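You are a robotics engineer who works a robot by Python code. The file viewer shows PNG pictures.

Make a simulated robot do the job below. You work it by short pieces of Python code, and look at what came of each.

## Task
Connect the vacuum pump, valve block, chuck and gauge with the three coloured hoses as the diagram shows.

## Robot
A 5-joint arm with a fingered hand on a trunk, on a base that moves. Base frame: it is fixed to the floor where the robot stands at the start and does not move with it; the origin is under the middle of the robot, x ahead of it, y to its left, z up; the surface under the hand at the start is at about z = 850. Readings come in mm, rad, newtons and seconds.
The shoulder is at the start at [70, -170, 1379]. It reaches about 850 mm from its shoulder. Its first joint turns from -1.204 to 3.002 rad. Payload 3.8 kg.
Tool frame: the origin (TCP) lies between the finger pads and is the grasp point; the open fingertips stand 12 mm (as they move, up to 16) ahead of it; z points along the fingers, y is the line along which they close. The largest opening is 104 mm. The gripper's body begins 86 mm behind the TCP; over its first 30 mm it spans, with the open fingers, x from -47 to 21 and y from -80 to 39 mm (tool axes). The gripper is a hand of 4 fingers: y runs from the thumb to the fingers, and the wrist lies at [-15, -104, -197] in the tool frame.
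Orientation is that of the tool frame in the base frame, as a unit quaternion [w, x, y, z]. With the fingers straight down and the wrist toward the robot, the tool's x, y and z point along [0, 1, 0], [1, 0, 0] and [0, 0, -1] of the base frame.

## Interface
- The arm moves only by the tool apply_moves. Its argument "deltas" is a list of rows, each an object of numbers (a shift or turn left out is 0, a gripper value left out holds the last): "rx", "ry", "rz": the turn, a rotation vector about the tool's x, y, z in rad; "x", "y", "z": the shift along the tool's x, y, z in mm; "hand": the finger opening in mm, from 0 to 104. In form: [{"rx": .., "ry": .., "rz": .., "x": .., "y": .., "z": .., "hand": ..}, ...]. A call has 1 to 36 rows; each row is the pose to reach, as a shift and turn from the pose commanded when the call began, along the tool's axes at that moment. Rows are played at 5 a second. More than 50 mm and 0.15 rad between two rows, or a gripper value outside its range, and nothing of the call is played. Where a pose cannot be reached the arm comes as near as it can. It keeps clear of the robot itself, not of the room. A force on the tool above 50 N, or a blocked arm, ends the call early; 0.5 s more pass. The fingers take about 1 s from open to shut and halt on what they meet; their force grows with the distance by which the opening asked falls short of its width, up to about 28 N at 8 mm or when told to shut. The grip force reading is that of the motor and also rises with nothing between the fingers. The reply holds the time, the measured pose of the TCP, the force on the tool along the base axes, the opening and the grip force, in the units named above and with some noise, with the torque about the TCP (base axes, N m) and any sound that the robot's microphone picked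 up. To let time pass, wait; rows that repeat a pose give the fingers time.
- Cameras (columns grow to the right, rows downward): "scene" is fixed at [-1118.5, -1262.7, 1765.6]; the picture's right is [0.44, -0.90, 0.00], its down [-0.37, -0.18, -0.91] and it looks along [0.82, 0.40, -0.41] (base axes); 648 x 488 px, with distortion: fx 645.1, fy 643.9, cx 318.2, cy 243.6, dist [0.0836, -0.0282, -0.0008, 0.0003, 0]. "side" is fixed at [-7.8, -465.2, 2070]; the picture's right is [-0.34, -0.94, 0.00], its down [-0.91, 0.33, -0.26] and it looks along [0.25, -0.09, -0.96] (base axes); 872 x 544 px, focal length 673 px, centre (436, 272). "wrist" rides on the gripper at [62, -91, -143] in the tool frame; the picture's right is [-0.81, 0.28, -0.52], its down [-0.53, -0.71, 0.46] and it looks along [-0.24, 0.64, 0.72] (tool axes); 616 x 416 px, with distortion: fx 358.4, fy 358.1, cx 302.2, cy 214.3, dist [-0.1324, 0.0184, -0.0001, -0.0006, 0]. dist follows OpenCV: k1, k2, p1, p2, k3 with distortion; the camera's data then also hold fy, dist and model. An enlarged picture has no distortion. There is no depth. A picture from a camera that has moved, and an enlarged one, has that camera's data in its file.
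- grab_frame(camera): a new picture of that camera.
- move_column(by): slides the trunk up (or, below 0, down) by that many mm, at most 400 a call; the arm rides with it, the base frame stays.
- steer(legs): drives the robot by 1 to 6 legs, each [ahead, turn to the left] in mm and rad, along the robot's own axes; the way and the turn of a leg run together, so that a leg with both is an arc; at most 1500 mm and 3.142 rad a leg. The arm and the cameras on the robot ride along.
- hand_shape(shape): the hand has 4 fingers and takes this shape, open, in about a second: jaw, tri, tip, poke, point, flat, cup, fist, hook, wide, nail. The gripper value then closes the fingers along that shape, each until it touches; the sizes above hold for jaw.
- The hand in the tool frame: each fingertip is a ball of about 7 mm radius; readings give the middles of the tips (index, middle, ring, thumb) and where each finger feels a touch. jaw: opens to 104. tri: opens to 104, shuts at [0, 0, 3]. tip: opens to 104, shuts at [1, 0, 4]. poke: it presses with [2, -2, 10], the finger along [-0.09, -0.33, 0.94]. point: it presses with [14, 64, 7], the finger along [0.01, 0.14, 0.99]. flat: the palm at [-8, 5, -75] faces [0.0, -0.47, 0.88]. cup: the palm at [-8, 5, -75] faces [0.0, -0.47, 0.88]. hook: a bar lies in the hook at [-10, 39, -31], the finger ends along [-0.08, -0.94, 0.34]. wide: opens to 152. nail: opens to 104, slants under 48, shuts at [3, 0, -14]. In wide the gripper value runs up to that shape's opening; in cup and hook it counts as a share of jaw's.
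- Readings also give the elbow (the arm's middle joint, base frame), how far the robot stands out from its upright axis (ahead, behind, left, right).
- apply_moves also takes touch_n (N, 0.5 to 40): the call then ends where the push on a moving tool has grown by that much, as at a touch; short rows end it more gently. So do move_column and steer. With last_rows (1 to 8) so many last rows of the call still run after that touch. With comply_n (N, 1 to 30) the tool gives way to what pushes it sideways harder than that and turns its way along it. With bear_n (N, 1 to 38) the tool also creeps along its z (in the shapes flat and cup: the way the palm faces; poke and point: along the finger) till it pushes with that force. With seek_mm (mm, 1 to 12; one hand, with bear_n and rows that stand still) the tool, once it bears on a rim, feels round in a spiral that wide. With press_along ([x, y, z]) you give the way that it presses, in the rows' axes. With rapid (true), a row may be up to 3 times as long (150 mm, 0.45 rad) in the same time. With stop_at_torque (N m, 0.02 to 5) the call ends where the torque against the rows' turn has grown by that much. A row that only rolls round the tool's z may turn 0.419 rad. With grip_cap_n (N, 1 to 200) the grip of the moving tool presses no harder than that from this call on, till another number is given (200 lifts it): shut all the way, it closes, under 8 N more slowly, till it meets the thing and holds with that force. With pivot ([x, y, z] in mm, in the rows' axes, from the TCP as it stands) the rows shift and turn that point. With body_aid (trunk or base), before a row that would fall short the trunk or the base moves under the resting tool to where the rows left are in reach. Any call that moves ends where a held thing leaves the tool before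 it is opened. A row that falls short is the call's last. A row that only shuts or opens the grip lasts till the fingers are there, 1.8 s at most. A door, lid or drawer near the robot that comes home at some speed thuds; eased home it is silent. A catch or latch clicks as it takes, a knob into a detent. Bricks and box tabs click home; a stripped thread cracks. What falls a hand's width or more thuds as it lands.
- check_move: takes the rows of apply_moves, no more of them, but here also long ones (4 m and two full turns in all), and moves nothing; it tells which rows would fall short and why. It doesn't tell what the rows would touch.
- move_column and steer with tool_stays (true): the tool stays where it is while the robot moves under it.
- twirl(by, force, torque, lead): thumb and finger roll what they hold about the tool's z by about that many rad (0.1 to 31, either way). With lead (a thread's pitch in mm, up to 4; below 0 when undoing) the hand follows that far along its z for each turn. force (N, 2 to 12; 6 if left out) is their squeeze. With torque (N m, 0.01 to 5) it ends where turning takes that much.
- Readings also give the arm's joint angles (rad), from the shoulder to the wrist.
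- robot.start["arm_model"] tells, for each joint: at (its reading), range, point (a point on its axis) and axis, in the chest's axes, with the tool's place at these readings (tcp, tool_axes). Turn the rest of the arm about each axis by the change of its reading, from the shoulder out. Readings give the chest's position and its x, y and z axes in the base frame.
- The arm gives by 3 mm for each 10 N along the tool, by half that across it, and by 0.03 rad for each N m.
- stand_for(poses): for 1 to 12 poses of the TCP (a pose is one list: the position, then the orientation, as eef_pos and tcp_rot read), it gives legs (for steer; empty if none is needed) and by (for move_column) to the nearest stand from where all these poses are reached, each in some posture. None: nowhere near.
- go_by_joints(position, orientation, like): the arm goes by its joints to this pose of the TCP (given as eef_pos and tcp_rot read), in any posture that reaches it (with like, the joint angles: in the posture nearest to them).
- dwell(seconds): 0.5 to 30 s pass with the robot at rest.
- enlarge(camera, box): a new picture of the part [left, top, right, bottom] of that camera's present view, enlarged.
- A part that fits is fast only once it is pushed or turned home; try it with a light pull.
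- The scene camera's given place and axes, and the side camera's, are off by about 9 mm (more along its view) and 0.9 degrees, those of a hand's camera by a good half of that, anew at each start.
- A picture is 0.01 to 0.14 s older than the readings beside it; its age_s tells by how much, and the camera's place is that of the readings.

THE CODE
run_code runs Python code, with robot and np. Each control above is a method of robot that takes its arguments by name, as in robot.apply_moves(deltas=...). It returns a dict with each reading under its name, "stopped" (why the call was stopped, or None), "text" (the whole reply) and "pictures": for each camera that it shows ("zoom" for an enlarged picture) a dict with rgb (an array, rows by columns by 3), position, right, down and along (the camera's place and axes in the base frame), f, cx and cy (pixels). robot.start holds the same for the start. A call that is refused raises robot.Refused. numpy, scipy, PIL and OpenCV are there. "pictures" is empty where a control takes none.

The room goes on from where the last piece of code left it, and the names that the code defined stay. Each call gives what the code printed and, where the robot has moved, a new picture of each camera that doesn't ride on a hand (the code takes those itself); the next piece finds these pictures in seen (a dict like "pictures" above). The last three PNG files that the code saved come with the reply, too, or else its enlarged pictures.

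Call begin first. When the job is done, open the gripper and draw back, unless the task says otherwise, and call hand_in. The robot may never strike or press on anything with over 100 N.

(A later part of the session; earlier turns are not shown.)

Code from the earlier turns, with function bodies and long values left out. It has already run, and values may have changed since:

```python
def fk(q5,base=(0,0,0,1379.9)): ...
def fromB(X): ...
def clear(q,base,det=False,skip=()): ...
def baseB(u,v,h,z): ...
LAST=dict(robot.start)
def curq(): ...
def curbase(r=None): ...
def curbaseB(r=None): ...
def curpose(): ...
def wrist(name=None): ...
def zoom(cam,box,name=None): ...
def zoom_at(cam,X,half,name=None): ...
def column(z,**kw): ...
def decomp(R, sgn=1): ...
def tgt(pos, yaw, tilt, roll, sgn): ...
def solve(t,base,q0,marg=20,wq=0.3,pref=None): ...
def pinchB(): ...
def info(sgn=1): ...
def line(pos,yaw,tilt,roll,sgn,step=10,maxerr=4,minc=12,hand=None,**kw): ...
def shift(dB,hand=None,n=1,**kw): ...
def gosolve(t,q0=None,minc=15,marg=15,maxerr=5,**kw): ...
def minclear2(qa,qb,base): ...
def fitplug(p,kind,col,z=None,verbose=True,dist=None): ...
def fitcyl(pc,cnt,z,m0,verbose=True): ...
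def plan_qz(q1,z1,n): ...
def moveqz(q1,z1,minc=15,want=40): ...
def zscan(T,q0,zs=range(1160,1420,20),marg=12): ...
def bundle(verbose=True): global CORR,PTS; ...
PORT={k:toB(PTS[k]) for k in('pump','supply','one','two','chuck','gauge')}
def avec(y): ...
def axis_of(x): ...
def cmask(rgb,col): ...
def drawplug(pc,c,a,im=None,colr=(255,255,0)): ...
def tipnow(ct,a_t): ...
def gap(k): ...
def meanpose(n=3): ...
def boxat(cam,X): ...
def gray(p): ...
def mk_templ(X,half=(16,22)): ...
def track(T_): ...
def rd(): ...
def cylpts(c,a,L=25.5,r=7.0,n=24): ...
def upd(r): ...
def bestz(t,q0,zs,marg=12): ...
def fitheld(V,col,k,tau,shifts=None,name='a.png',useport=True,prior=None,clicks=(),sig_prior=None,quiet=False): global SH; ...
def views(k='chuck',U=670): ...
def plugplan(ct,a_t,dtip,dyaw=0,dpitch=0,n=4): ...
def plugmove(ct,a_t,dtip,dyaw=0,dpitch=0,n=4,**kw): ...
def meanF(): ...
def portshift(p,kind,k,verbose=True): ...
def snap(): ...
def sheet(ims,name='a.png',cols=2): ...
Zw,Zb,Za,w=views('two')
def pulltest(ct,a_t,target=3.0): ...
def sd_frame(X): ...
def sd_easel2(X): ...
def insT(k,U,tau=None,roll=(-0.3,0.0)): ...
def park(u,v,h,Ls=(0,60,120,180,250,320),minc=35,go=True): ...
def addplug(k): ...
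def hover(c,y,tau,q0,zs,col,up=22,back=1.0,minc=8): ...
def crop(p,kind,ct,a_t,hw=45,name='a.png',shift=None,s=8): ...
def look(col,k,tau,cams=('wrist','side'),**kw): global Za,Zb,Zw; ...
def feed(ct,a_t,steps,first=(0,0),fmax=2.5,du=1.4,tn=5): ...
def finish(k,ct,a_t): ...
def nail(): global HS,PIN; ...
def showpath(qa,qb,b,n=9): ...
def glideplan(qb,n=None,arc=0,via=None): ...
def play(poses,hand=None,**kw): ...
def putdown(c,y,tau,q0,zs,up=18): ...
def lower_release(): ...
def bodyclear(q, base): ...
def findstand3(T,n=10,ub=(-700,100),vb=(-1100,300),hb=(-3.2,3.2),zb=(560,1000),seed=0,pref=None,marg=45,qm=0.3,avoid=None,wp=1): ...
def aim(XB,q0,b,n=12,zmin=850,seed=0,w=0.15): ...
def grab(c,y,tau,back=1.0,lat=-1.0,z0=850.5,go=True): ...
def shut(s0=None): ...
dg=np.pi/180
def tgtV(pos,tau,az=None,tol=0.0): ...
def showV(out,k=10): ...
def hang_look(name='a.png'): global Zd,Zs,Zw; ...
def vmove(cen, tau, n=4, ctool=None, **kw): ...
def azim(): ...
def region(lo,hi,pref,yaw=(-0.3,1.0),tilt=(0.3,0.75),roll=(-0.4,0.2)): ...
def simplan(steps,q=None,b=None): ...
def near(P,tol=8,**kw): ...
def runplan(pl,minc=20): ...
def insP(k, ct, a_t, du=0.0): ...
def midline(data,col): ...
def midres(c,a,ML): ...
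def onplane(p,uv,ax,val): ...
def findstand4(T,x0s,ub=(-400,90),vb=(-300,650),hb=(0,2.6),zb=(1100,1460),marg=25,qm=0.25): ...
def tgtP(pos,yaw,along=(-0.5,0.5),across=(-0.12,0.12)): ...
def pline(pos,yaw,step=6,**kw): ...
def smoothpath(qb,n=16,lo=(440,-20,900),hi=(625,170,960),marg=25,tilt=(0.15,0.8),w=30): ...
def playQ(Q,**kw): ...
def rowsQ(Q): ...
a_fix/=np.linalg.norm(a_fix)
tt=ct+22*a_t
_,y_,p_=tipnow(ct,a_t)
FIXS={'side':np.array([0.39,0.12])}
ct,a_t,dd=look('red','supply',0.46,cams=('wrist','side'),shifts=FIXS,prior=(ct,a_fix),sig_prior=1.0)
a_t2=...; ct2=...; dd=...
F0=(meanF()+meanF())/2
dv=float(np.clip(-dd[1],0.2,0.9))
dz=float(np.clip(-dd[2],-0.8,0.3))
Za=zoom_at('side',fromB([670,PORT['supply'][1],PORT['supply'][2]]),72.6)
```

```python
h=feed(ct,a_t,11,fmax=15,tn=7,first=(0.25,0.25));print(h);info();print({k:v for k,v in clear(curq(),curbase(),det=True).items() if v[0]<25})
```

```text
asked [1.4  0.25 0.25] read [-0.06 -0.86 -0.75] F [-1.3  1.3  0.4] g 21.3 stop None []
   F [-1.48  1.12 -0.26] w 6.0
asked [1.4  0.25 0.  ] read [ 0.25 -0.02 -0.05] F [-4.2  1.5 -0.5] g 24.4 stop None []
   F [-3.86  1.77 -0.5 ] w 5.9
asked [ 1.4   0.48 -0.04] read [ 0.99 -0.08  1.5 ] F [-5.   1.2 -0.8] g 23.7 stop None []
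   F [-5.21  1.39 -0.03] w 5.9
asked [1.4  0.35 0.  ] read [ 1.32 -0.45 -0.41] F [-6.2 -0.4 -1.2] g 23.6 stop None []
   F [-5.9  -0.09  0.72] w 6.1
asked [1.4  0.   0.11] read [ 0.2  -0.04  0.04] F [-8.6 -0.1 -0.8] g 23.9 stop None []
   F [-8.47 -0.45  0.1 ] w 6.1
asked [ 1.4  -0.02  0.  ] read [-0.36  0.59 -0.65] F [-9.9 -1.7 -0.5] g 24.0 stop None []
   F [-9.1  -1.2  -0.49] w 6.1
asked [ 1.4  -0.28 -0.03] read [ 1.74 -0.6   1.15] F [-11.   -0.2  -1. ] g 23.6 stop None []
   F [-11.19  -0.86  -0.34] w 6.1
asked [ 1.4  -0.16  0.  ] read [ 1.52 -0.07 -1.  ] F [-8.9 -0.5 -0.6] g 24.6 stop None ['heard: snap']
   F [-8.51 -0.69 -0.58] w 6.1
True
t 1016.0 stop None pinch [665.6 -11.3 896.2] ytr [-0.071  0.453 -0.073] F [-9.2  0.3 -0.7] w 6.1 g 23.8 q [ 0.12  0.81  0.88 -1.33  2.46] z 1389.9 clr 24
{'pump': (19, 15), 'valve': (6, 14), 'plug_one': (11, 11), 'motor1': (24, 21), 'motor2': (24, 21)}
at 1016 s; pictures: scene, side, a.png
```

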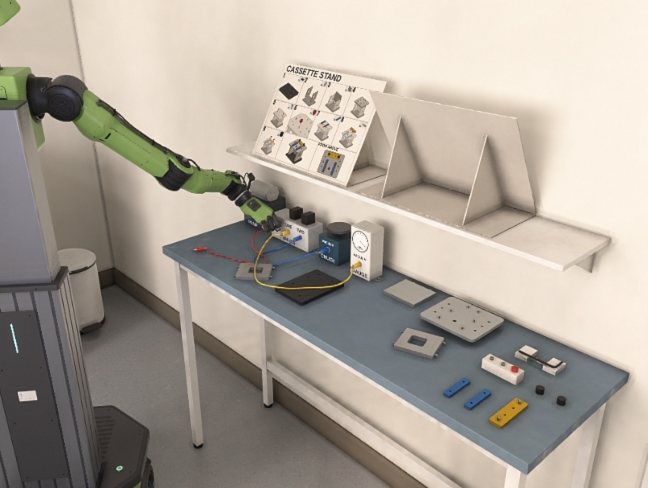

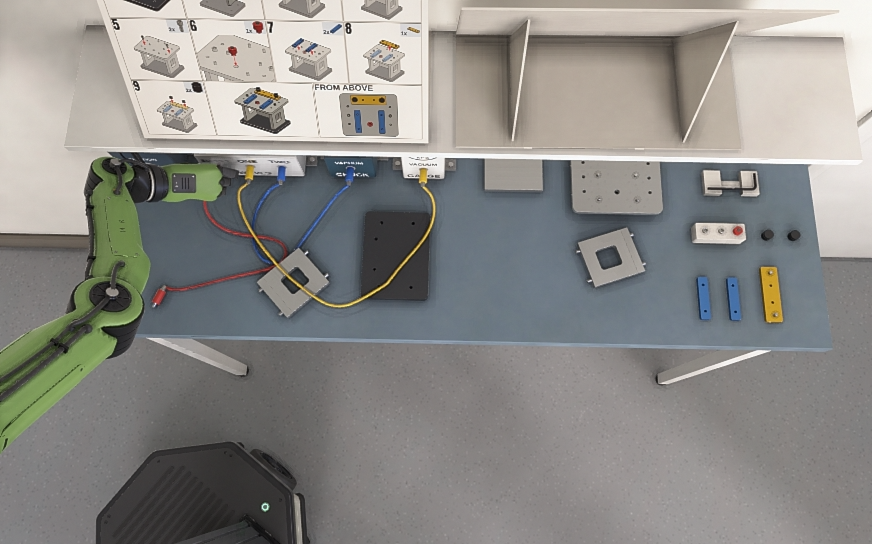

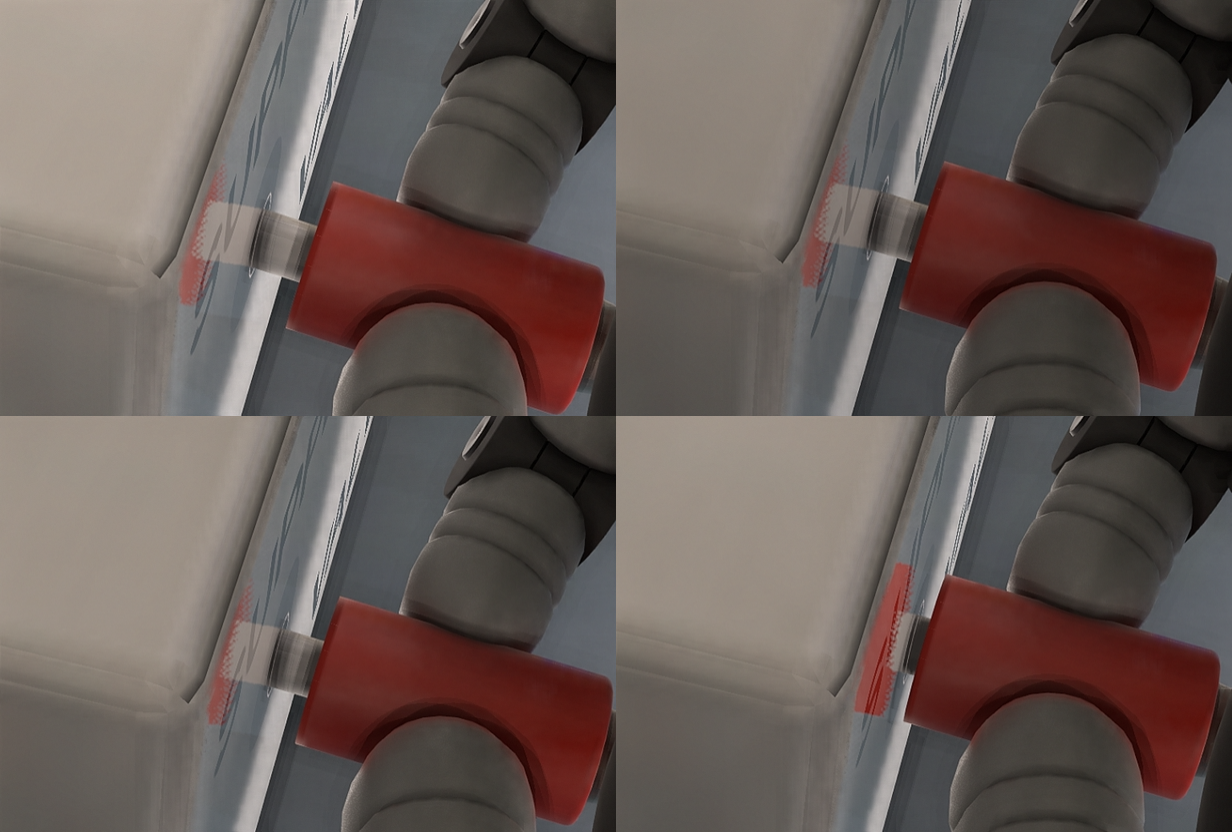

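```python
def seat(ct,a_t):
    ims=[]
    for du in (1.8,1.4,1.2):
        plugmove(ct,a_t,[du,0,0],n=2,touch_n=7);F=meanF();print('F',F.round(2))
        if F[0]<-12.5: break
    ims.append(snap());ims.append(pulltest(ct,a_t,target=3.0))
    for i in range(4):
        F=meanF()
        if F[0]<-5: break
        plugmove(ct,a_t,[2.0,0.25*F[1],0.25*F[2]],n=2,touch_n=8)
    print('home',F.round(2));ims.append(snap())
    plugmove(ct,a_t,[0.45*F[0],0.25*F[1],0.25*F[2]],n=2);print(meanF().round(2));ims.append(snap());sheet(ims)
seat(ct,a_t)
```

```text
asked [1.8 0.  0. ] read [ 0.81 -0.14  0.35] F [-9.3 -0.4  0.5] g 23.8 stop None []
F [-9.46 -0.1  -0.39]
asked [1.4 0.  0. ] read [ 0.23 -0.1  -0.  ] F [-11.8  -0.5  -0.2] g 24.5 stop None []
F [-11.87  -0.29   0.56]
asked [1.2 0.  0. ] read [ 0.18 -0.11  0.1 ] F [-14.1  -0.5  -0.2] g 23.6 stop None []
F [-14.59   0.27   0.45]
F [-14.48   0.54   0.69]
asked [-1.8  0.   0. ] read [ 0.02  0.02 -0.04] F [-13.8  -0.3   0.3] g 23.6 stop None []
F [-12.56  -0.04   0.48]
asked [-1.8  0.   0. ] read [-0.04 -0.1  -0.04] F [-10.2  -0.3   0.1] g 24.2 stop None []
F [-11.07   0.45   0.61]
asked [-1.8  0.   0. ] read [-0.59  0.1  -0.1 ] F [-6.2 -0.  -0.1] g 24.0 stop None []
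F [-5.61 -0.59  0.29]
asked [-1.8  0.   0. ] read [0.77 1.09 0.06] F [-4.3  0.1  0.7] g 24.0 stop None []
F [-3.52  0.16 -0.11]
asked [-1.8  0.   0. ] read [-1.61 -0.23 -1.3 ] F [ 0.7  0.3 -0.8] g 23.4 stop None []
F [ 0.54 -0.8   0.35]
asked [-1.  0.  0.] read [0.35 1.31 1.4 ] F [ 2.8 -0.3  1.4] g 24.4 stop None []
F [ 2.63 -0.62  1.32]
asked [-1.  0.  0.] read [-0.09 -0.04  0.  ] F [4.2 0.  1.9] g 23.8 stop None []
F [ 4.04 -0.14  1.8 ]
asked [1.82 0.   0.  ] read [ 0.44  0.04 -0.15] F [ 2.1 -1.   1.8] g 21.9 stop None []
F [ 1.4  -0.24  1.9 ]
asked [ 2.   -0.16  0.42] read [ 1.34 -1.52 -1.4 ] F [-2.9 -0.   0.1] g 15.4 stop None []
asked [ 2.   -0.15  0.06] read [0.08 0.18 0.05] F [-5.9 -0.8 -2.8] g 24.1 stop None []
home [-5.23 -0.41 -1.58]
asked [-2.35 -0.1  -0.4 ] read [-0.21 -0.11 -0.15] F [-3.   1.2  0.7] g 21.3 stop None []
[-2.64 -0.53  0.12]
at 1035 s; pictures: scene, side, a.png
```

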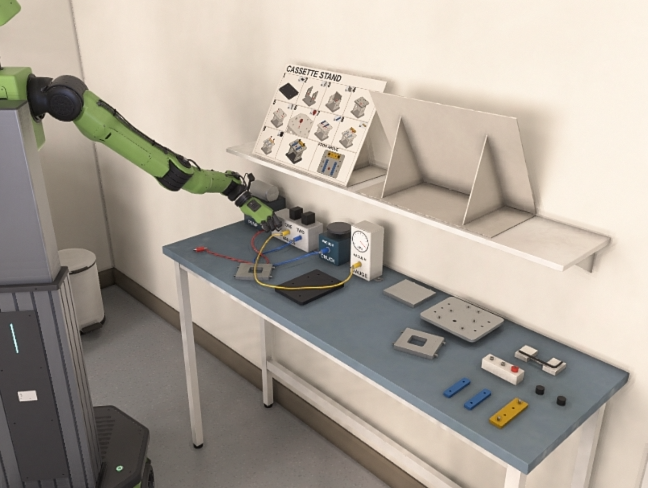

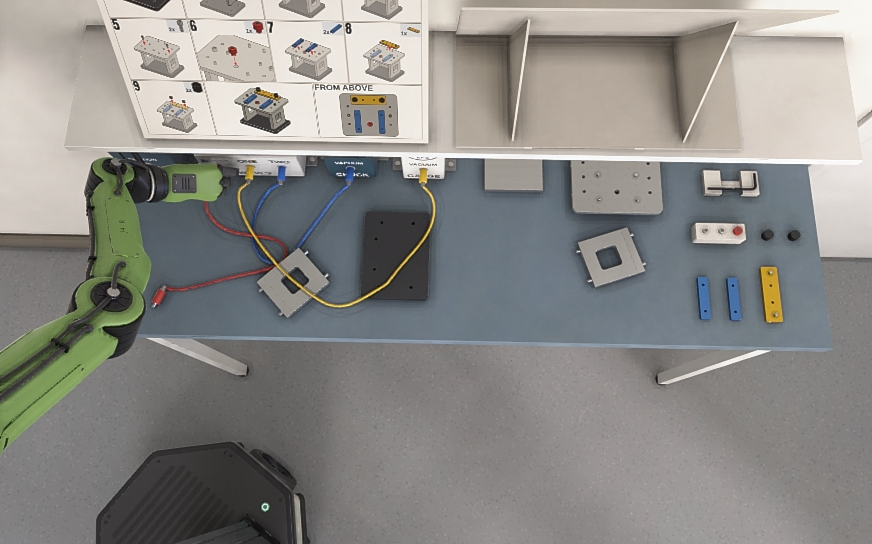

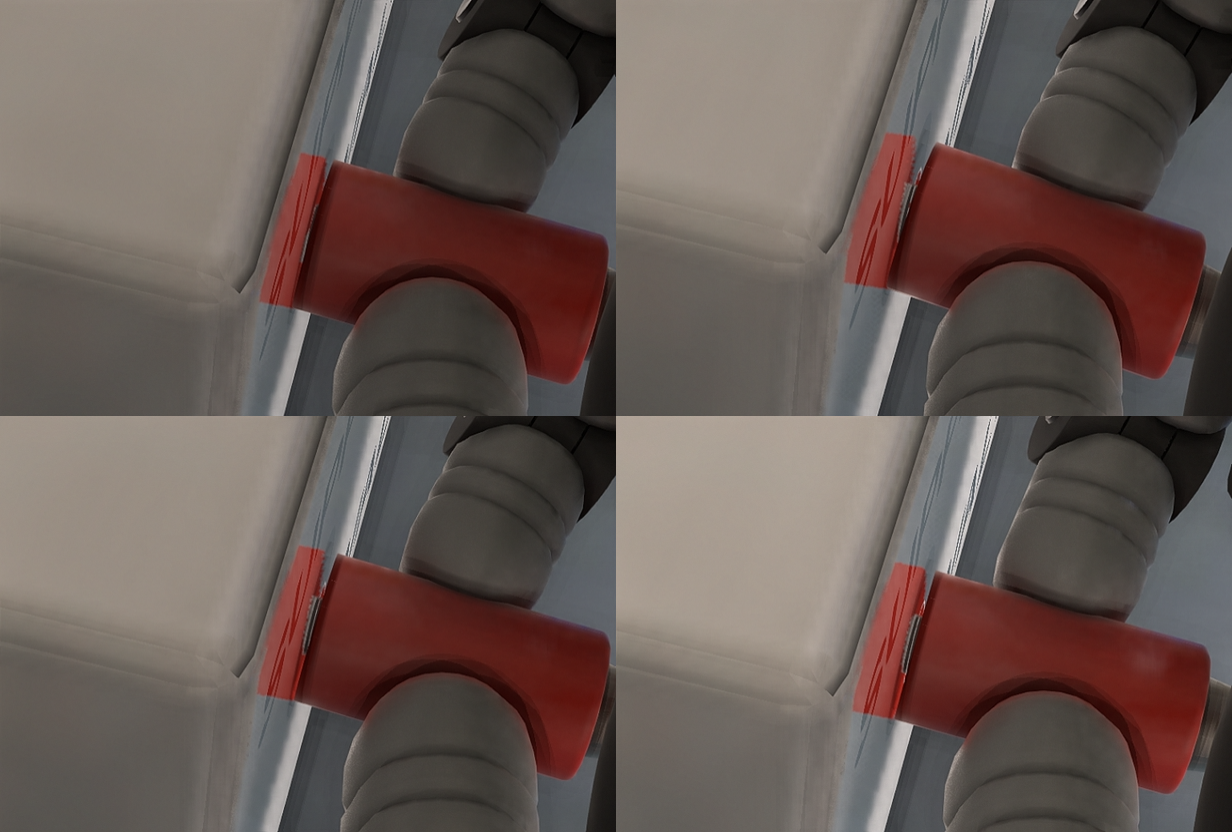

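```python
print(LAST['touch'])
for i in range(7):
    F=meanF();print(F.round(1),LAST['touch'])
    if F[0]<-14.5: break
    plugmove(ct,a_t,[1.9,-0.25,0],n=2,touch_n=8)
s0=snap()
for i in range(6):
    F=meanF()
    if F[0]>-4: break
    plugmove(ct,a_t,[-2.0,0.2*F[1],0.2*F[2]],n=2)
s1=snap()
upd(robot.apply_moves(deltas=[{'hand':12},{'hand':18}]));info();s2=snap();addplug('supply');sheet([s0,s1,s2])
```

```text
[[4.5, 6.3, -12.4], None, None, [4.3, -9.2, -12.5]]
[-2.5 -0.6 -0.3] [[3.6, 6.2, -12.8], None, None, [3.4, -8.0, -12.8]]
asked [ 1.9  -0.25  0.  ] read [0.39 0.02 0.14] F [-4.   0.2 -0.2] g 24.3 stop None []
[-4.1  0.2  0.1] [[2.6, 6.0, -11.9], None, None, [4.1, -7.9, -12.4]]
asked [ 1.9  -0.25  0.  ] read [-0.15  1.05  0.21] F [-7.5  1.3 -0.8] g 23.9 stop None []
[-8.7  1.2 -0.2] [[3.0, 5.5, -11.7], None, None, [4.6, -7.7, -11.8]]
asked [ 1.9  -0.25  0.  ] read [ 2.1  -0.74 -1.  ] F [-12.4   1.4   0.1] g 24.4 stop None []
[-12.1   2.4   0.5] [[2.6, 6.2, -13.0], None, None, [4.2, -8.5, -11.6]]
asked [ 1.9  -0.25  0.  ] read [ 0.45 -0.06  0.5 ] F [-14.1   1.2  -1.2] g 24.1 stop None []
[-14.5   1.8  -0.5] [[3.1, 6.3, -12.4], None, None, [2.9, -6.8, -10.4]]
asked [ 1.9  -0.25  0.  ] read [0.11 0.69 3.29] F [-16.6   1.9   1.8] g 24.3 stop None []
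[-16.2   2.2   1.7] [[3.2, 5.6, -10.3], None, None, [2.5, -6.6, -12.1]]
asked [-2.    0.36  0.3 ] read [-0.01  0.07  0.  ] F [-15.1   1.6   1.9] g 23.9 stop None []
asked [-2.    0.19  0.32] read [-0.52 -0.14 -0.13] F [-6.8 -0.6  1.2] g 23.9 stop None []
asked [-2.   -0.11  0.14] read [-0.19 -0.07  0.  ] F [-4.6 -0.2 -0.2] g 23.8 stop None []
asked [-2.    0.03  0.05] read [-0.4  -1.73 -1.6 ] F [-2.7  0.8 -1. ] g 13.4 stop None []
t 1049.1 stop None pinch [668.7 -12.  897. ] ytr [-0.068  0.457 -0.075] F [-0.3  1.4  0.2] w 18.9 g 0.1 q [ 0.12  0.81  0.88 -1.33  2.47] z 1389.2 clr 23
at 1049 s; pictures: scene, side, a.png
```

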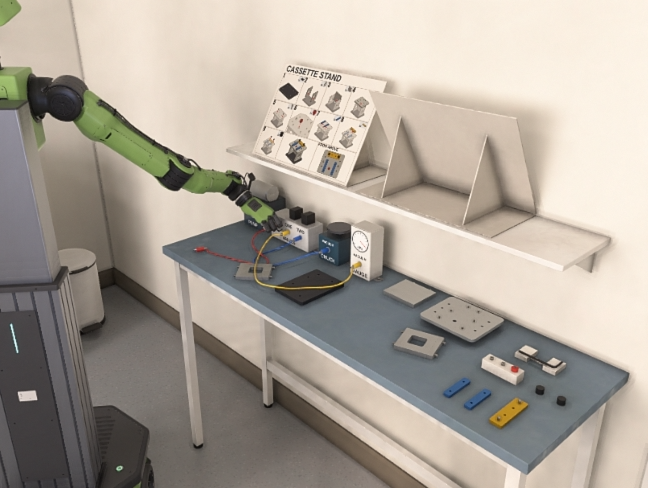

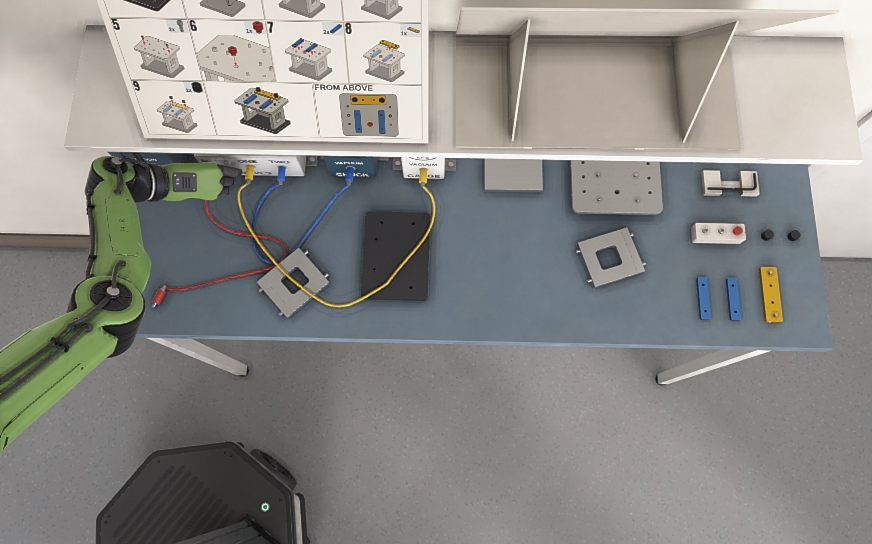

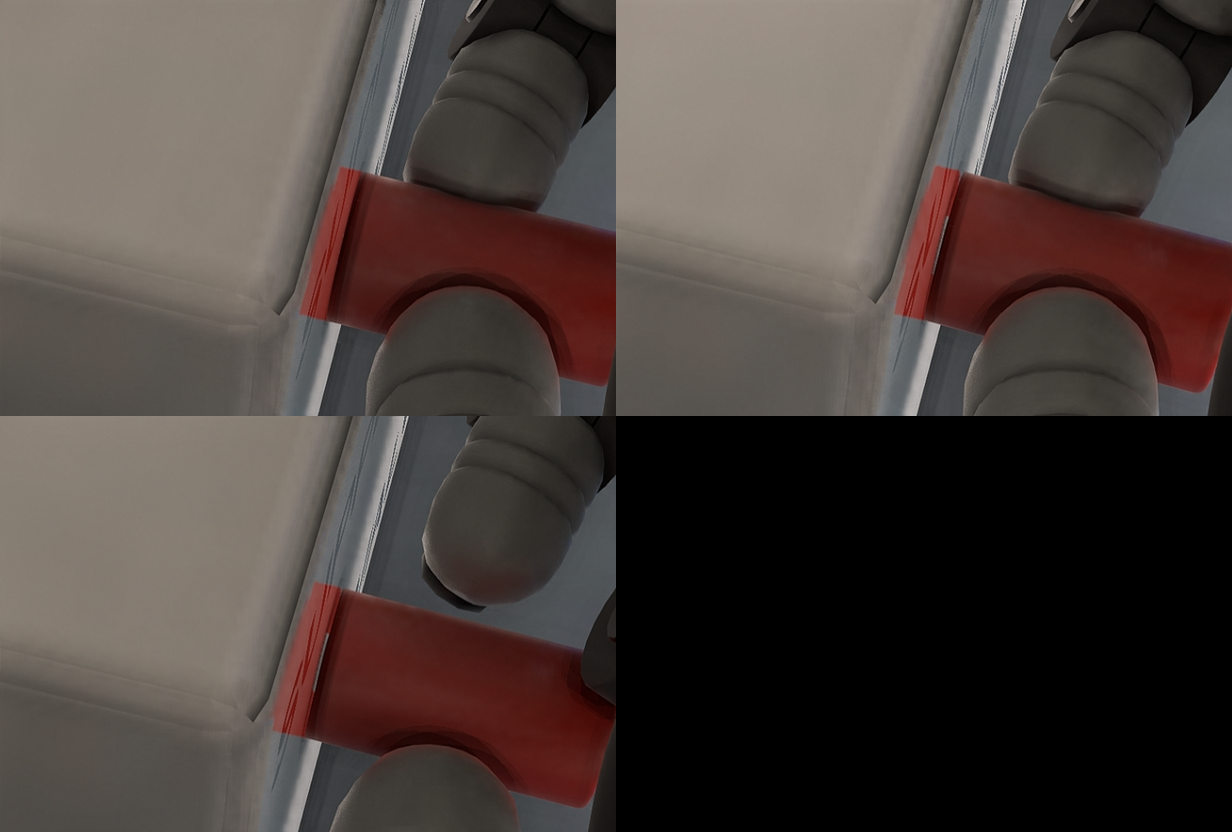

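```python
p=pinchB();y,t,ro=decomp(curpose()[1])
line([p[0]-3,p[1]+2.5,p[2]+8],(y-0.01,y+0.03),(t-0.02,t+0.02),(-0.2,0.0),1,step=4,minc=8,touch_n=4)
line([p[0]-15,p[1]+2.5,p[2]+22],(y-0.03,y+0.1),(t,t+0.1),(-0.3,0.0),1,step=8,minc=8)
line([570,10,950],(-0.1,0.6),(0.35,0.6),(-0.35,0.0),1,step=15,minc=10)
Z=zoom('side',[110,215,290,335],'a.png');f_=fitplug(Z,'side','red')
w=wrist('b.png')
```

```text
plan n 3 err 0.0 clr 24 dq 0.02 end ytr [-0.078  0.443 -0.096] q [ 0.12  0.82  0.9  -1.38  2.45]
t 1050.3 stop None pinch [663.8  -8.8 906.3] ytr [-0.078  0.444 -0.097] F [ 0.3 -0.3  0.4] w 18.1 g 0.0 q [ 0.11  0.82  0.92 -1.4   2.46] z 1388.6 clr 26
plan n 3 err 0.0 clr 31 dq 0.05 end ytr [-0.098  0.457 -0.137] q [ 0.06  0.83  1.03 -1.5   2.49]
t 1051.2 stop None pinch [654.9 -10.4 917.9] ytr [-0.1    0.455 -0.132] F [-0.8  0.6 -0.6] w 18.1 g 0.1 q [ 0.07  0.83  1.01 -1.48  2.49] z 1388.6 clr 37
plan n 7 err 0.0 clr 37 dq 0.08 end ytr [-0.1    0.362 -0.295] q [-0.12  0.83  1.44 -1.92  2.51]
t 1053.2 stop None pinch [569.4  11.2 952.7] ytr [-0.104  0.366 -0.297] F [-0.5 -0.6 -0.1] w 18.1 g 0.1 q [-0.13  0.83  1.44 -1.92  2.51] z 1388.6 clr 57
plug [434.6  87.3 857.7] yaw 162.3 rms 2.45 grow -2.73 [2, 0]
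at 1053 s; pictures: scene, side, a.png, b.png
```

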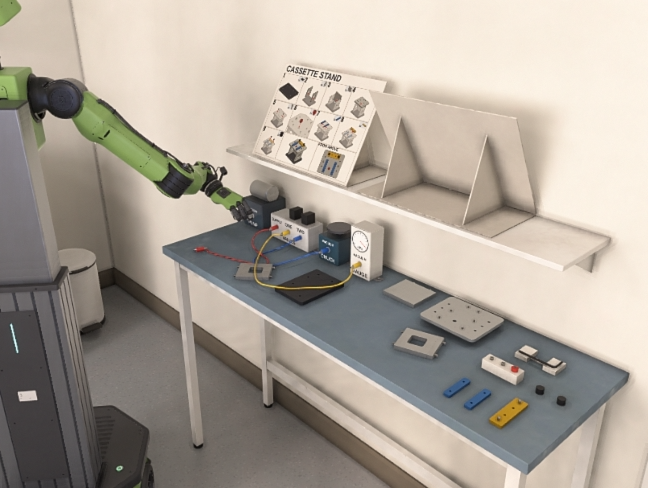

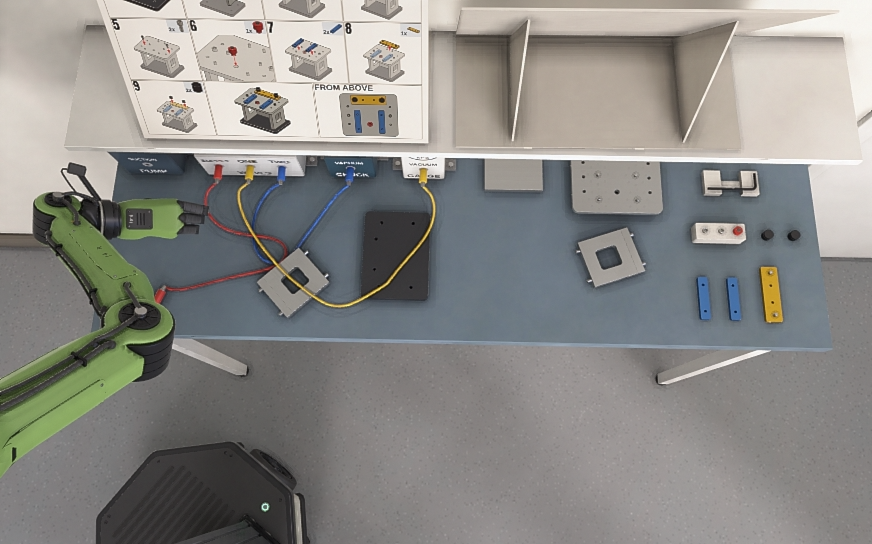

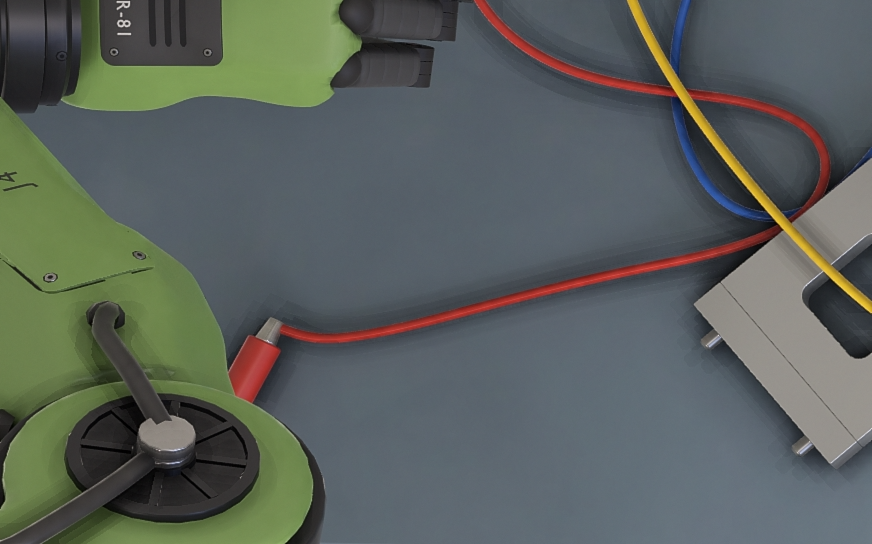

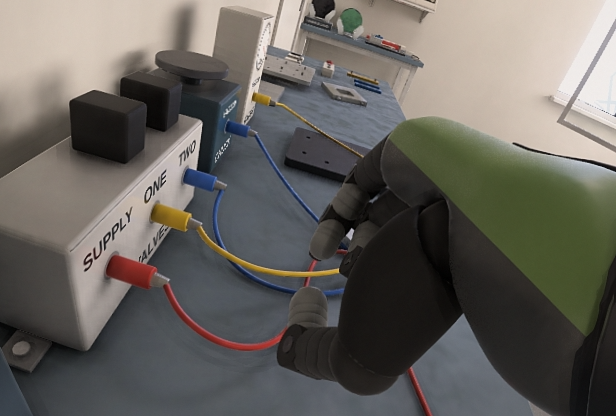

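```python
c2=np.array([432.5,88.5]);y2=np.radians(156);b=curbaseB();print(b)
e,zb,qp=bestz(tgt([*c2,858],y2,0.5,0,1),[-0.97,1.43,1.56,0.48,1.64],np.arange(1220,1400,5));print('pick',e,zb,qp)
for L,dh in ((0,0),(100,0),(170,0),(170,-0.2),(100,-0.2)):
    S1=[b[0]+L*np.cos(b[2]),b[1]+L*np.sin(b[2]),b[2]+dh]
    for z in (1280,1340,1400,1450):
        B=baseB(*S1,z);q,e=solve(insT('pump',667,0.46,(-0.3,0.1)),B,np.array([0,0.85,1.1,-1.4,2.45]));q1,e1=solve(tgt([630,125,858],(-0.2,0.3),0.51,0,1),B,q)
        print(L,dh,z,q.round(2),'e %.1f roll %.2f'%(e,decomp(fk(q,B)[1])[2]),{k:v[0] for k,v in clear(q,B,det=True).items() if v[0]<30},'level e %.1f'%e1)
```

```text
[ -74.77   173.291    0.929 1388.6  ]
pick 0.10123328056351966 1310 [-1.053  1.395  1.397  0.714  1.489]
0 0 1280 [ 0.24  0.79  1.32 -1.76  2.37] e 0.0 roll 0.01 {'pump': 7} level e 0.0
0 0 1340 [ 0.24  0.73  1.17 -1.58  2.43] e 0.0 roll 0.07 {'pump': 7} level e 8.1
0 0 1400 [ 0.26  0.67  0.97 -1.37  2.44] e 6.9 roll 0.13 {'pump': 8} level e 20.8
0 0 1450 [ 0.31  0.63  0.75 -1.17  2.42] e 17.0 roll 0.19 {'pump': 11} level e 31.4
100 0 1280 [-0.09  0.9   1.56 -1.91  2.48] e 0.0 roll -0.24 {'bench': 27, 'pump': 7} level e 18.3
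100 0 1340 [-0.09  0.82  1.43 -1.72  2.54] e 0.0 roll -0.14 {'pump': 7} level e 5.5
100 0 1400 [-0.07  0.75  1.26 -1.5   2.58] e 0.0 roll -0.03 {'pump': 7} level e 5.0
100 0 1450 [-0.02  0.69  1.08 -1.3   2.6 ] e 0.0 roll 0.06 {'pump': 7} level e 14.9
170 0 1280 [-0.32  0.96  1.68 -1.95  2.61] e 13.6 roll -0.37 {'bench': 15, 'pump': 5} level e 28.5
170 0 1340 [-0.31  0.88  1.55 -1.78  2.63] e 0.0 roll -0.28 {'bench': 25, 'pump': 7} level e 8.5
170 0 1400 [-0.28  0.79  1.39 -1.56  2.67] e 0.0 roll -0.15 {'pump': 7} level e 0.0
170 0 1450 [-0.24  0.73  1.23 -1.35  2.69] e 0.0 roll -0.04 {'pump': 7} level e 4.6
170 -0.2 1280 [-0.09  0.84  1.74 -1.87  2.42] e 0.0 roll -0.10 {'pump': 7} level e 2.0
170 -0.2 1340 [-0.11  0.77  1.61 -1.68  2.47] e 0.0 roll -0.01 {'pump': 7} level e 6.0
170 -0.2 1400 [-0.1   0.69  1.44 -1.46  2.5 ] e 0.0 roll 0.08 {'pump': 7} level e 18.9
170 -0.2 1450 [-0.06  0.64  1.26 -1.29  2.48] e 7.5 roll 0.14 {'pump': 7} level e 29.0
100 -0.2 1280 [ 0.13  0.74  1.6  -1.81  2.33] e 0.0 roll 0.05 {'pump': 7} level e 3.6
100 -0.2 1340 [ 0.11  0.68  1.46 -1.63  2.38] e 2.5 roll 0.11 {'pump': 7} level e 16.0
100 -0.2 1400 [ 0.12  0.62  1.28 -1.44  2.38] e 12.4 roll 0.16 {'pump': 8} level e 28.0
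100 -0.2 1450 [ 0.15  0.58  1.09 -1.27  2.36] e 21.1 roll 0.21 {'pump': 8} level e 37.5
at 1053 s; pictures: none, as the robot has not moved
```

```python
upd(robot.apply_moves(deltas=[{'hand':26}]*2,grip_cap_n=12))
Q=smoothpath(qp,n=10,lo=(400,-40,930),hi=(600,170,1000),marg=35)
def runQ(Q,tries=5):
    for i in range(tries):
        r=playQ(Q)
        if not r['stopped']: return True
        if 'out of reach' not in r['stopped']: return False
        j=int(np.argmin(np.abs(Q-curq()).max(1)));Q=np.vstack([curq(),Q[min(j+1,len(Q)-1):]])
    return False
print(runQ(Q))
```

```text
0 [570.  10. 951.] [-0.1   0.36 -0.3 ] [-0.12  0.83  1.44 -1.92  2.51] clr 57
1 [591.  29. 938.] [ 0.21  0.35 -0.23] [-0.23  0.86  1.52 -1.67  2.41] clr 58
2 [601.  59. 930.] [ 0.53  0.35 -0.18] [-0.33  0.91  1.59 -1.41  2.3 ] clr 49
3 [603.  93. 928.] [ 0.84  0.35 -0.15] [-0.43  0.96  1.64 -1.15  2.2 ] clr 39
4 [599. 123. 929.] [ 1.15  0.35 -0.13] [-0.51  1.03  1.65 -0.89  2.1 ] clr 35
5 [587. 145. 931.] [ 1.45  0.35 -0.12] [-0.59  1.1   1.65 -0.62  2.  ] clr 42
6 [567. 158. 931.] [ 1.74  0.34 -0.11] [-0.67  1.17  1.62 -0.35  1.9 ] clr 60
7 [541. 159. 930.] [ 2.01  0.35 -0.08] [-0.75  1.23  1.58 -0.08  1.8 ] clr 68
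8 [508. 148. 929.] [ 2.27  0.37 -0.05] [-0.84  1.3   1.53  0.19  1.69] clr 68
9 [471. 122. 929.] [ 2.51  0.42 -0.02] [-0.94  1.35  1.46  0.45  1.59] clr 69
10 [432.  88. 937.] [2.72 0.5  0.  ] [-1.05  1.4   1.4   0.71  1.49] clr 71
t 1064.3 stop None pinch [431.5  87.8 935.2] ytr [2.722 0.496 0.001] F [-0.1  0.1  0.2] w 26.0 g 0.1 q [-1.05  1.39  1.4   0.71  1.48] z 1388.8 clr 72
True
at 1064 s; pictures: scene, side
```

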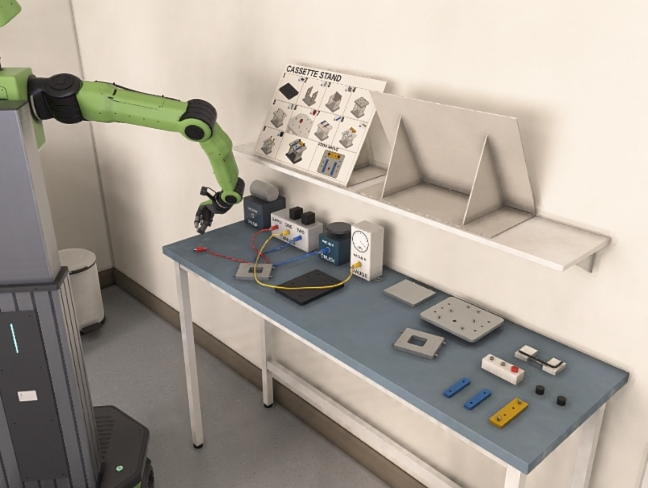

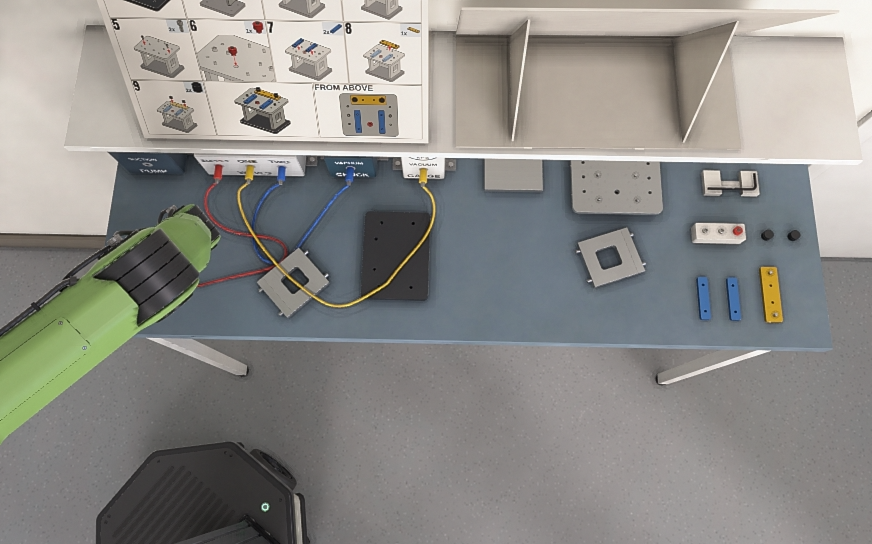

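```python
column(curbase()[3]-(pinchB()[2]-881),touch_n=4);info()
w=wrist('a.png');f_=fitplug(w,'wrist','red',dist=190)
```

```text
t 1068.2 stop None pinch [432.5  88.1 882.6] ytr [ 2.721  0.497 -0.001] F [0.6 0.2 0.2] w 26.0 g 0.1 q [-1.05  1.39  1.4   0.71  1.49] z 1335.2 clr 57
plug [434.   86.7 857.7] yaw -22.9 rms 0.69 grow -0.02 [0, 0]
at 1068 s; pictures: scene, side, a.png
```

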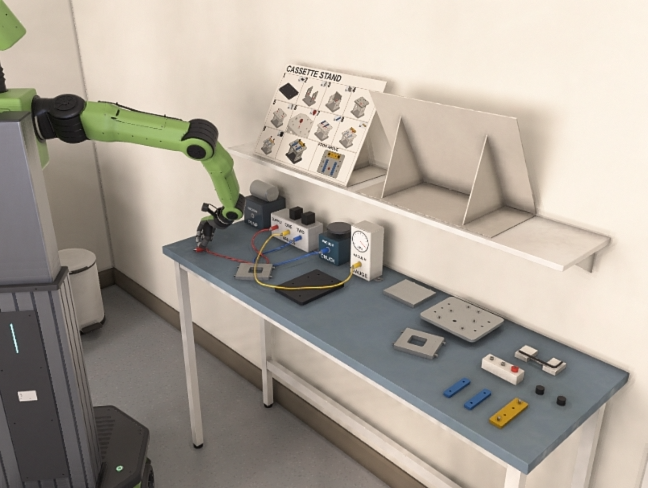

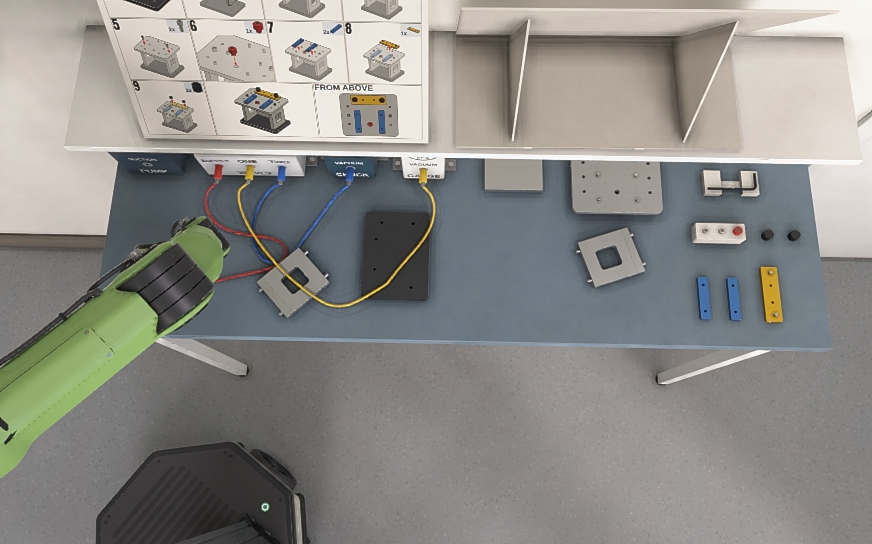

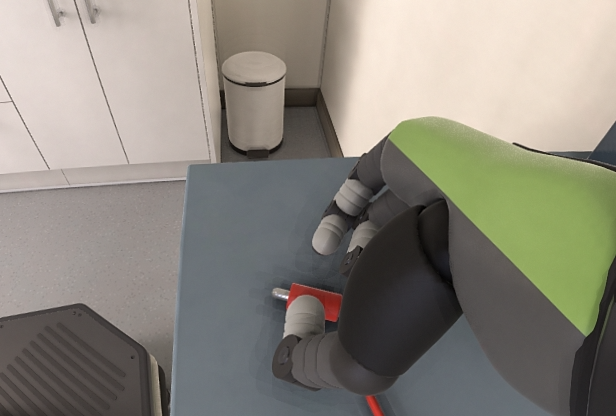

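```python
grab([434.0,86.7],np.radians(157),0.5,back=3,lat=-0.5,go=False)
def shut2():
    for i in range(4):
        F=meanF();print(F.round(1),pinchB().round(1),LAST['touch'])
        if F[2]>2.8: break
        upd(robot.move_column(by=-1.1))
    s0=snap()
    upd(robot.apply_moves(deltas=[{'hand':0}],grip_cap_n=10));upd(robot.dwell(seconds=0.8));print(meanF().round(1),LAST['gripper_width'],LAST['grip_force'],LAST['touch'])
    for cap in (16,24):
        upd(robot.apply_moves(deltas=[{'hand':0}]*4,grip_cap_n=cap));print(meanF().round(1),LAST['gripper_width'],LAST['grip_force'])
    s1=snap();column(curbase()[3]+12);info();print(LAST['fingertips'],LAST['touch']);sheet([s0,s1,snap()],'b.png')
shut2()
ct,a_t,dd=look('red','pump',0.5,cams=('wrist',),useport=False)
```

```text
plan n 2 err 0.0 clr 58 dq 0.01 end ytr [2.74  0.47  0.011] q [-1.06  1.41  1.39  0.71  1.47]
t 1069.0 stop None pinch [437.2  86.2 880.5] ytr [2.744 0.472 0.017] F [-0.  -0.8 -0.3] w 26.0 g 0.0 q [-1.07  1.42  1.39  0.7   1.48] z 1333.7 clr 57
t 1070.3 stop None pinch [438.2  86.4 867.6] ytr [2.742 0.472 0.019] F [-0.3  0.5  0.7] w 26.0 g 0.1 q [-1.07  1.42  1.4   0.7   1.48] z 1321.9 clr 45
COL STOPPED the force on the tool changed by as much as was asked; the commanded pose is now the measured one
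t 1071.8 stop the force on the tool changed by as much as was asked; the commanded pose is now the measured one pinch [437.3  86.2 858.4] ytr [2.745 0.475 0.015] F [0.4 0.4 3. ] w 26.7 g 0.0 q [-1.07  1.42  1.39  0.7   1.48] z 1311.1 clr 34
[[-2.6, 22.4, -7.9], None, None, None] [[444.6 104.  857.7]
 [429.6  67.2 858.5]]
[0.7 0.2 1.8] [437.1  86.2 858.5] [[-2.8, 22.1, -8.0], None, None, None]
[-0.7  0.8  2.7] [437.1  86.5 858.1] [[-4.1, 22.4, -9.2], None, None, None]
[-0.5 -0.1  8.8] [437.8  87.5 857.7] [[-3.4, 21.9, -9.1], None, None, [-1.8, -23.0, -7.2]]
[0.8 0.4 5.9] 9.9 10.0 [[1.5, 9.0, -13.6], None, None, [2.6, -9.3, -14.1]]
[0.6 0.1 5.5] 8.5 16.2
[-0.   0.8  4.5] 8.3 24.0
t 1080.9 stop None pinch [437.7  85.8 868.2] ytr [2.743 0.47  0.016] F [-0.2 -0.4  0.3] w 7.3 g 10.5 q [-1.07  1.42  1.4   0.7   1.48] z 1322.5 clr 45
[[2.4, 10.3, -14.0], [-7.8, -2.1, -59.3], [-25.9, -4.6, -67.0], [4.2, -13.4, -14.4]] [[4.3, 5.8, -13.3], None, None, [3.5, -7.9, -14.0]]
centre tool [  7.87  -0.5  -11.38] axis tool [ 0.933 -0.073  0.353] tau 0.362 | yaw 161.3 pitch 6.3 deg tip-port [-269.74  -33.    -25.05]
at 1081 s; pictures: scene, side, b.png, a.png
```

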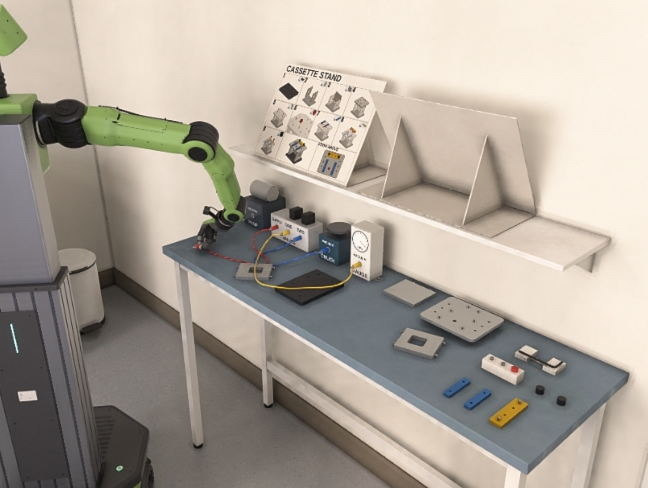

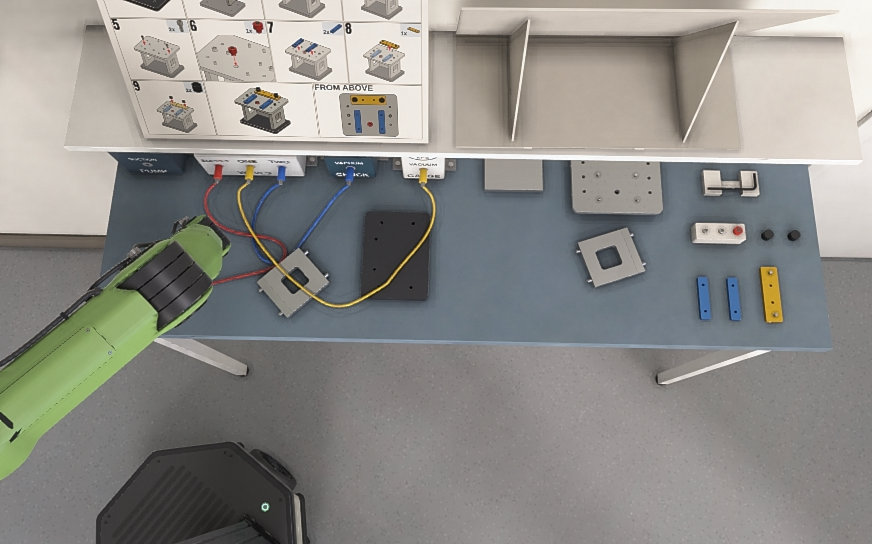

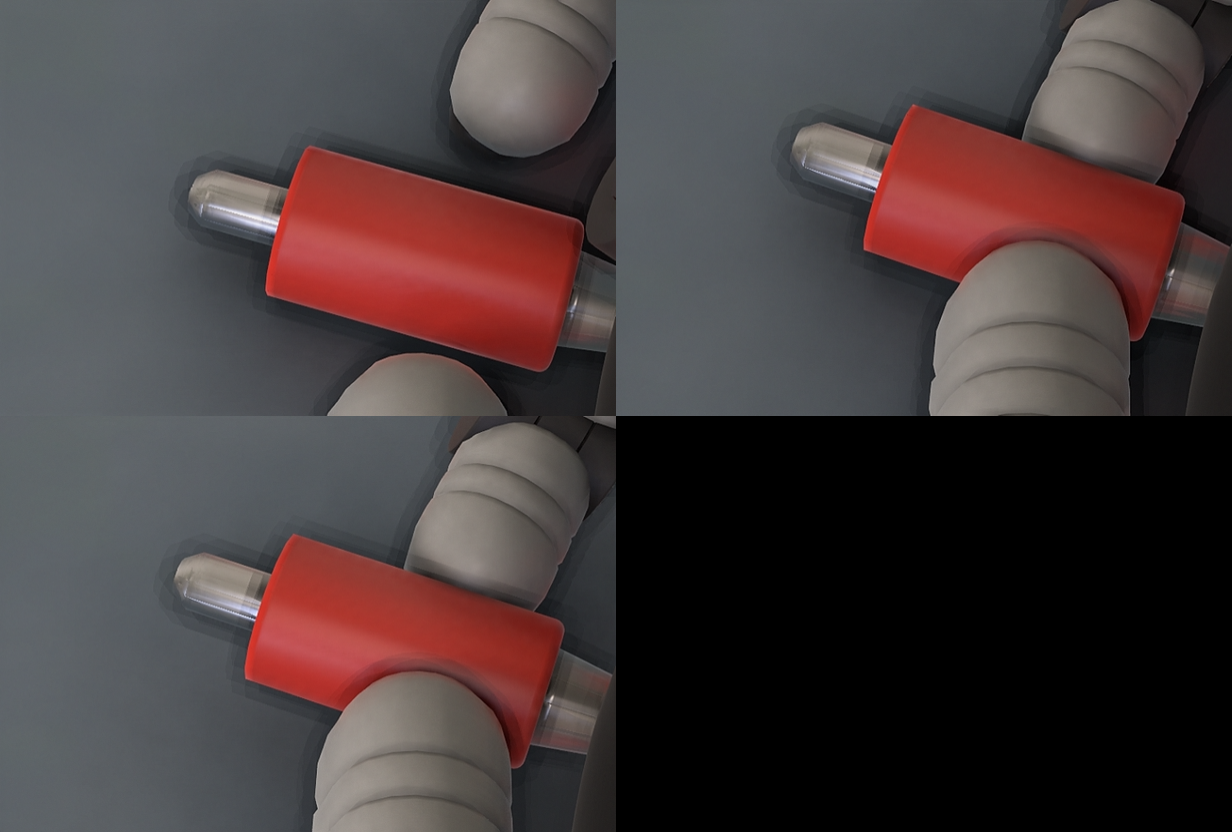

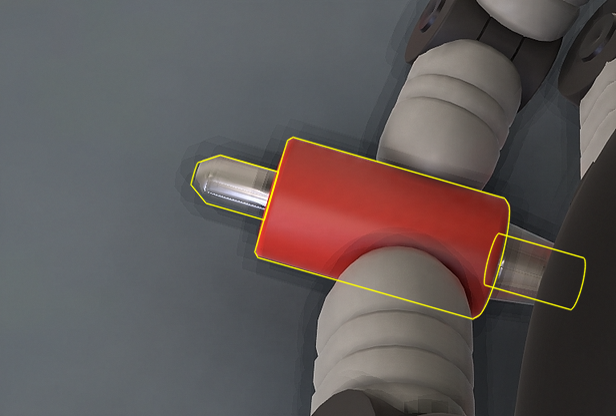

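```python
a_fix=np.array([0.91,-0.04,0.41]);a_fix/=np.linalg.norm(a_fix)
b=curbaseB()
for z in (1260,1300,1340,1360):
    B=baseB(*b[:3],z);q,e=solve(insP('pump',ct,a_fix,9),B,np.array([0.24,0.79,1.32,-1.76,2.37]),marg=0);print(z,q.round(2),'e %.1f'%e,np.round(decomp(fk(q,B)[1]),2),{k:v for k,v in clear(q,B,det=True).items() if v[0]<25})
column(1350);info()
qP,e=solve(tgt([628,126,897],-0.03,0.62,(-0.1,0.2),1),curbase(),np.array([0.1,0.75,1.3,-1.5,2.5]));print(qP,e)
Q=smoothpath(qP,n=12,lo=(420,60,895),hi=(630,180,950),marg=25)
```

```text
1260 [ 0.28  0.8   1.34 -1.87  2.34] e 0.0 [-0.04  0.42 -0.02] {'pump': (10, 14)}
1300 [ 0.27  0.76  1.25 -1.76  2.38] e 0.0 [-0.04  0.42  0.02] {'pump': (10, 14)}
1340 [ 0.26  0.72  1.14 -1.63  2.42] e 0.0 [-0.04  0.42  0.06] {'pump': (10, 14)}
1360 [ 0.27  0.7   1.08 -1.56  2.43] e 0.0 [-0.04  0.42  0.08] {'pump': (10, 14)}
t 1082.5 stop None pinch [436.2  85.8 895.6] ytr [2.743 0.477 0.017] F [0.1 0.9 0.5] w 7.7 g 11.1 q [-1.07  1.42  1.39  0.7   1.48] z 1349.0 clr 72
[ 0.014  0.737  1.424 -1.575  2.721] 0.00016770597848214663
0 [437.  86. 896.] [2.74 0.47 0.02] [-1.07  1.42  1.39  0.7   1.48] clr 36
1 [469. 117. 894.] [ 2.55  0.44 -0.01] [-0.96  1.37  1.44  0.52  1.59] clr 34
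2 [499. 143. 894.] [ 2.34  0.43 -0.04] [-0.86  1.31  1.48  0.33  1.69] clr 33
3 [527. 161. 895.] [ 2.12  0.44 -0.07] [-0.77  1.25  1.51  0.14  1.8 ] clr 33
4 [551. 172. 895.] [ 1.89  0.48 -0.08] [-0.69  1.18  1.55 -0.05  1.91] clr 34
5 [572. 178. 895.] [ 1.65  0.53 -0.07] [-0.61  1.11  1.57 -0.25  2.01] clr 34
6 [589. 180. 895.] [ 1.42  0.58 -0.05] [-0.53  1.04  1.59 -0.44  2.11] clr 34
7 [603. 179. 895.] [ 1.18  0.62 -0.01] [-0.45  0.98  1.6  -0.64  2.22] clr 28
8 [615. 175. 895.] [0.95 0.66 0.04] [-0.36  0.92  1.6  -0.83  2.32] clr 24
9 [624. 166. 894.] [0.71 0.67 0.09] [-0.27  0.86  1.59 -1.02  2.42] clr 24
10 [631. 153. 894.] [0.47 0.67 0.12] [-0.18  0.81  1.55 -1.21  2.52] clr 29
11 [632. 139. 894.] [0.22 0.65 0.15] [-0.09  0.77  1.49 -1.39  2.62] clr 31
12 [628. 126. 897.] [-0.03  0.62  0.15] [ 0.01  0.74  1.42 -1.57  2.72] clr 34
at 1082 s; pictures: scene, side
```

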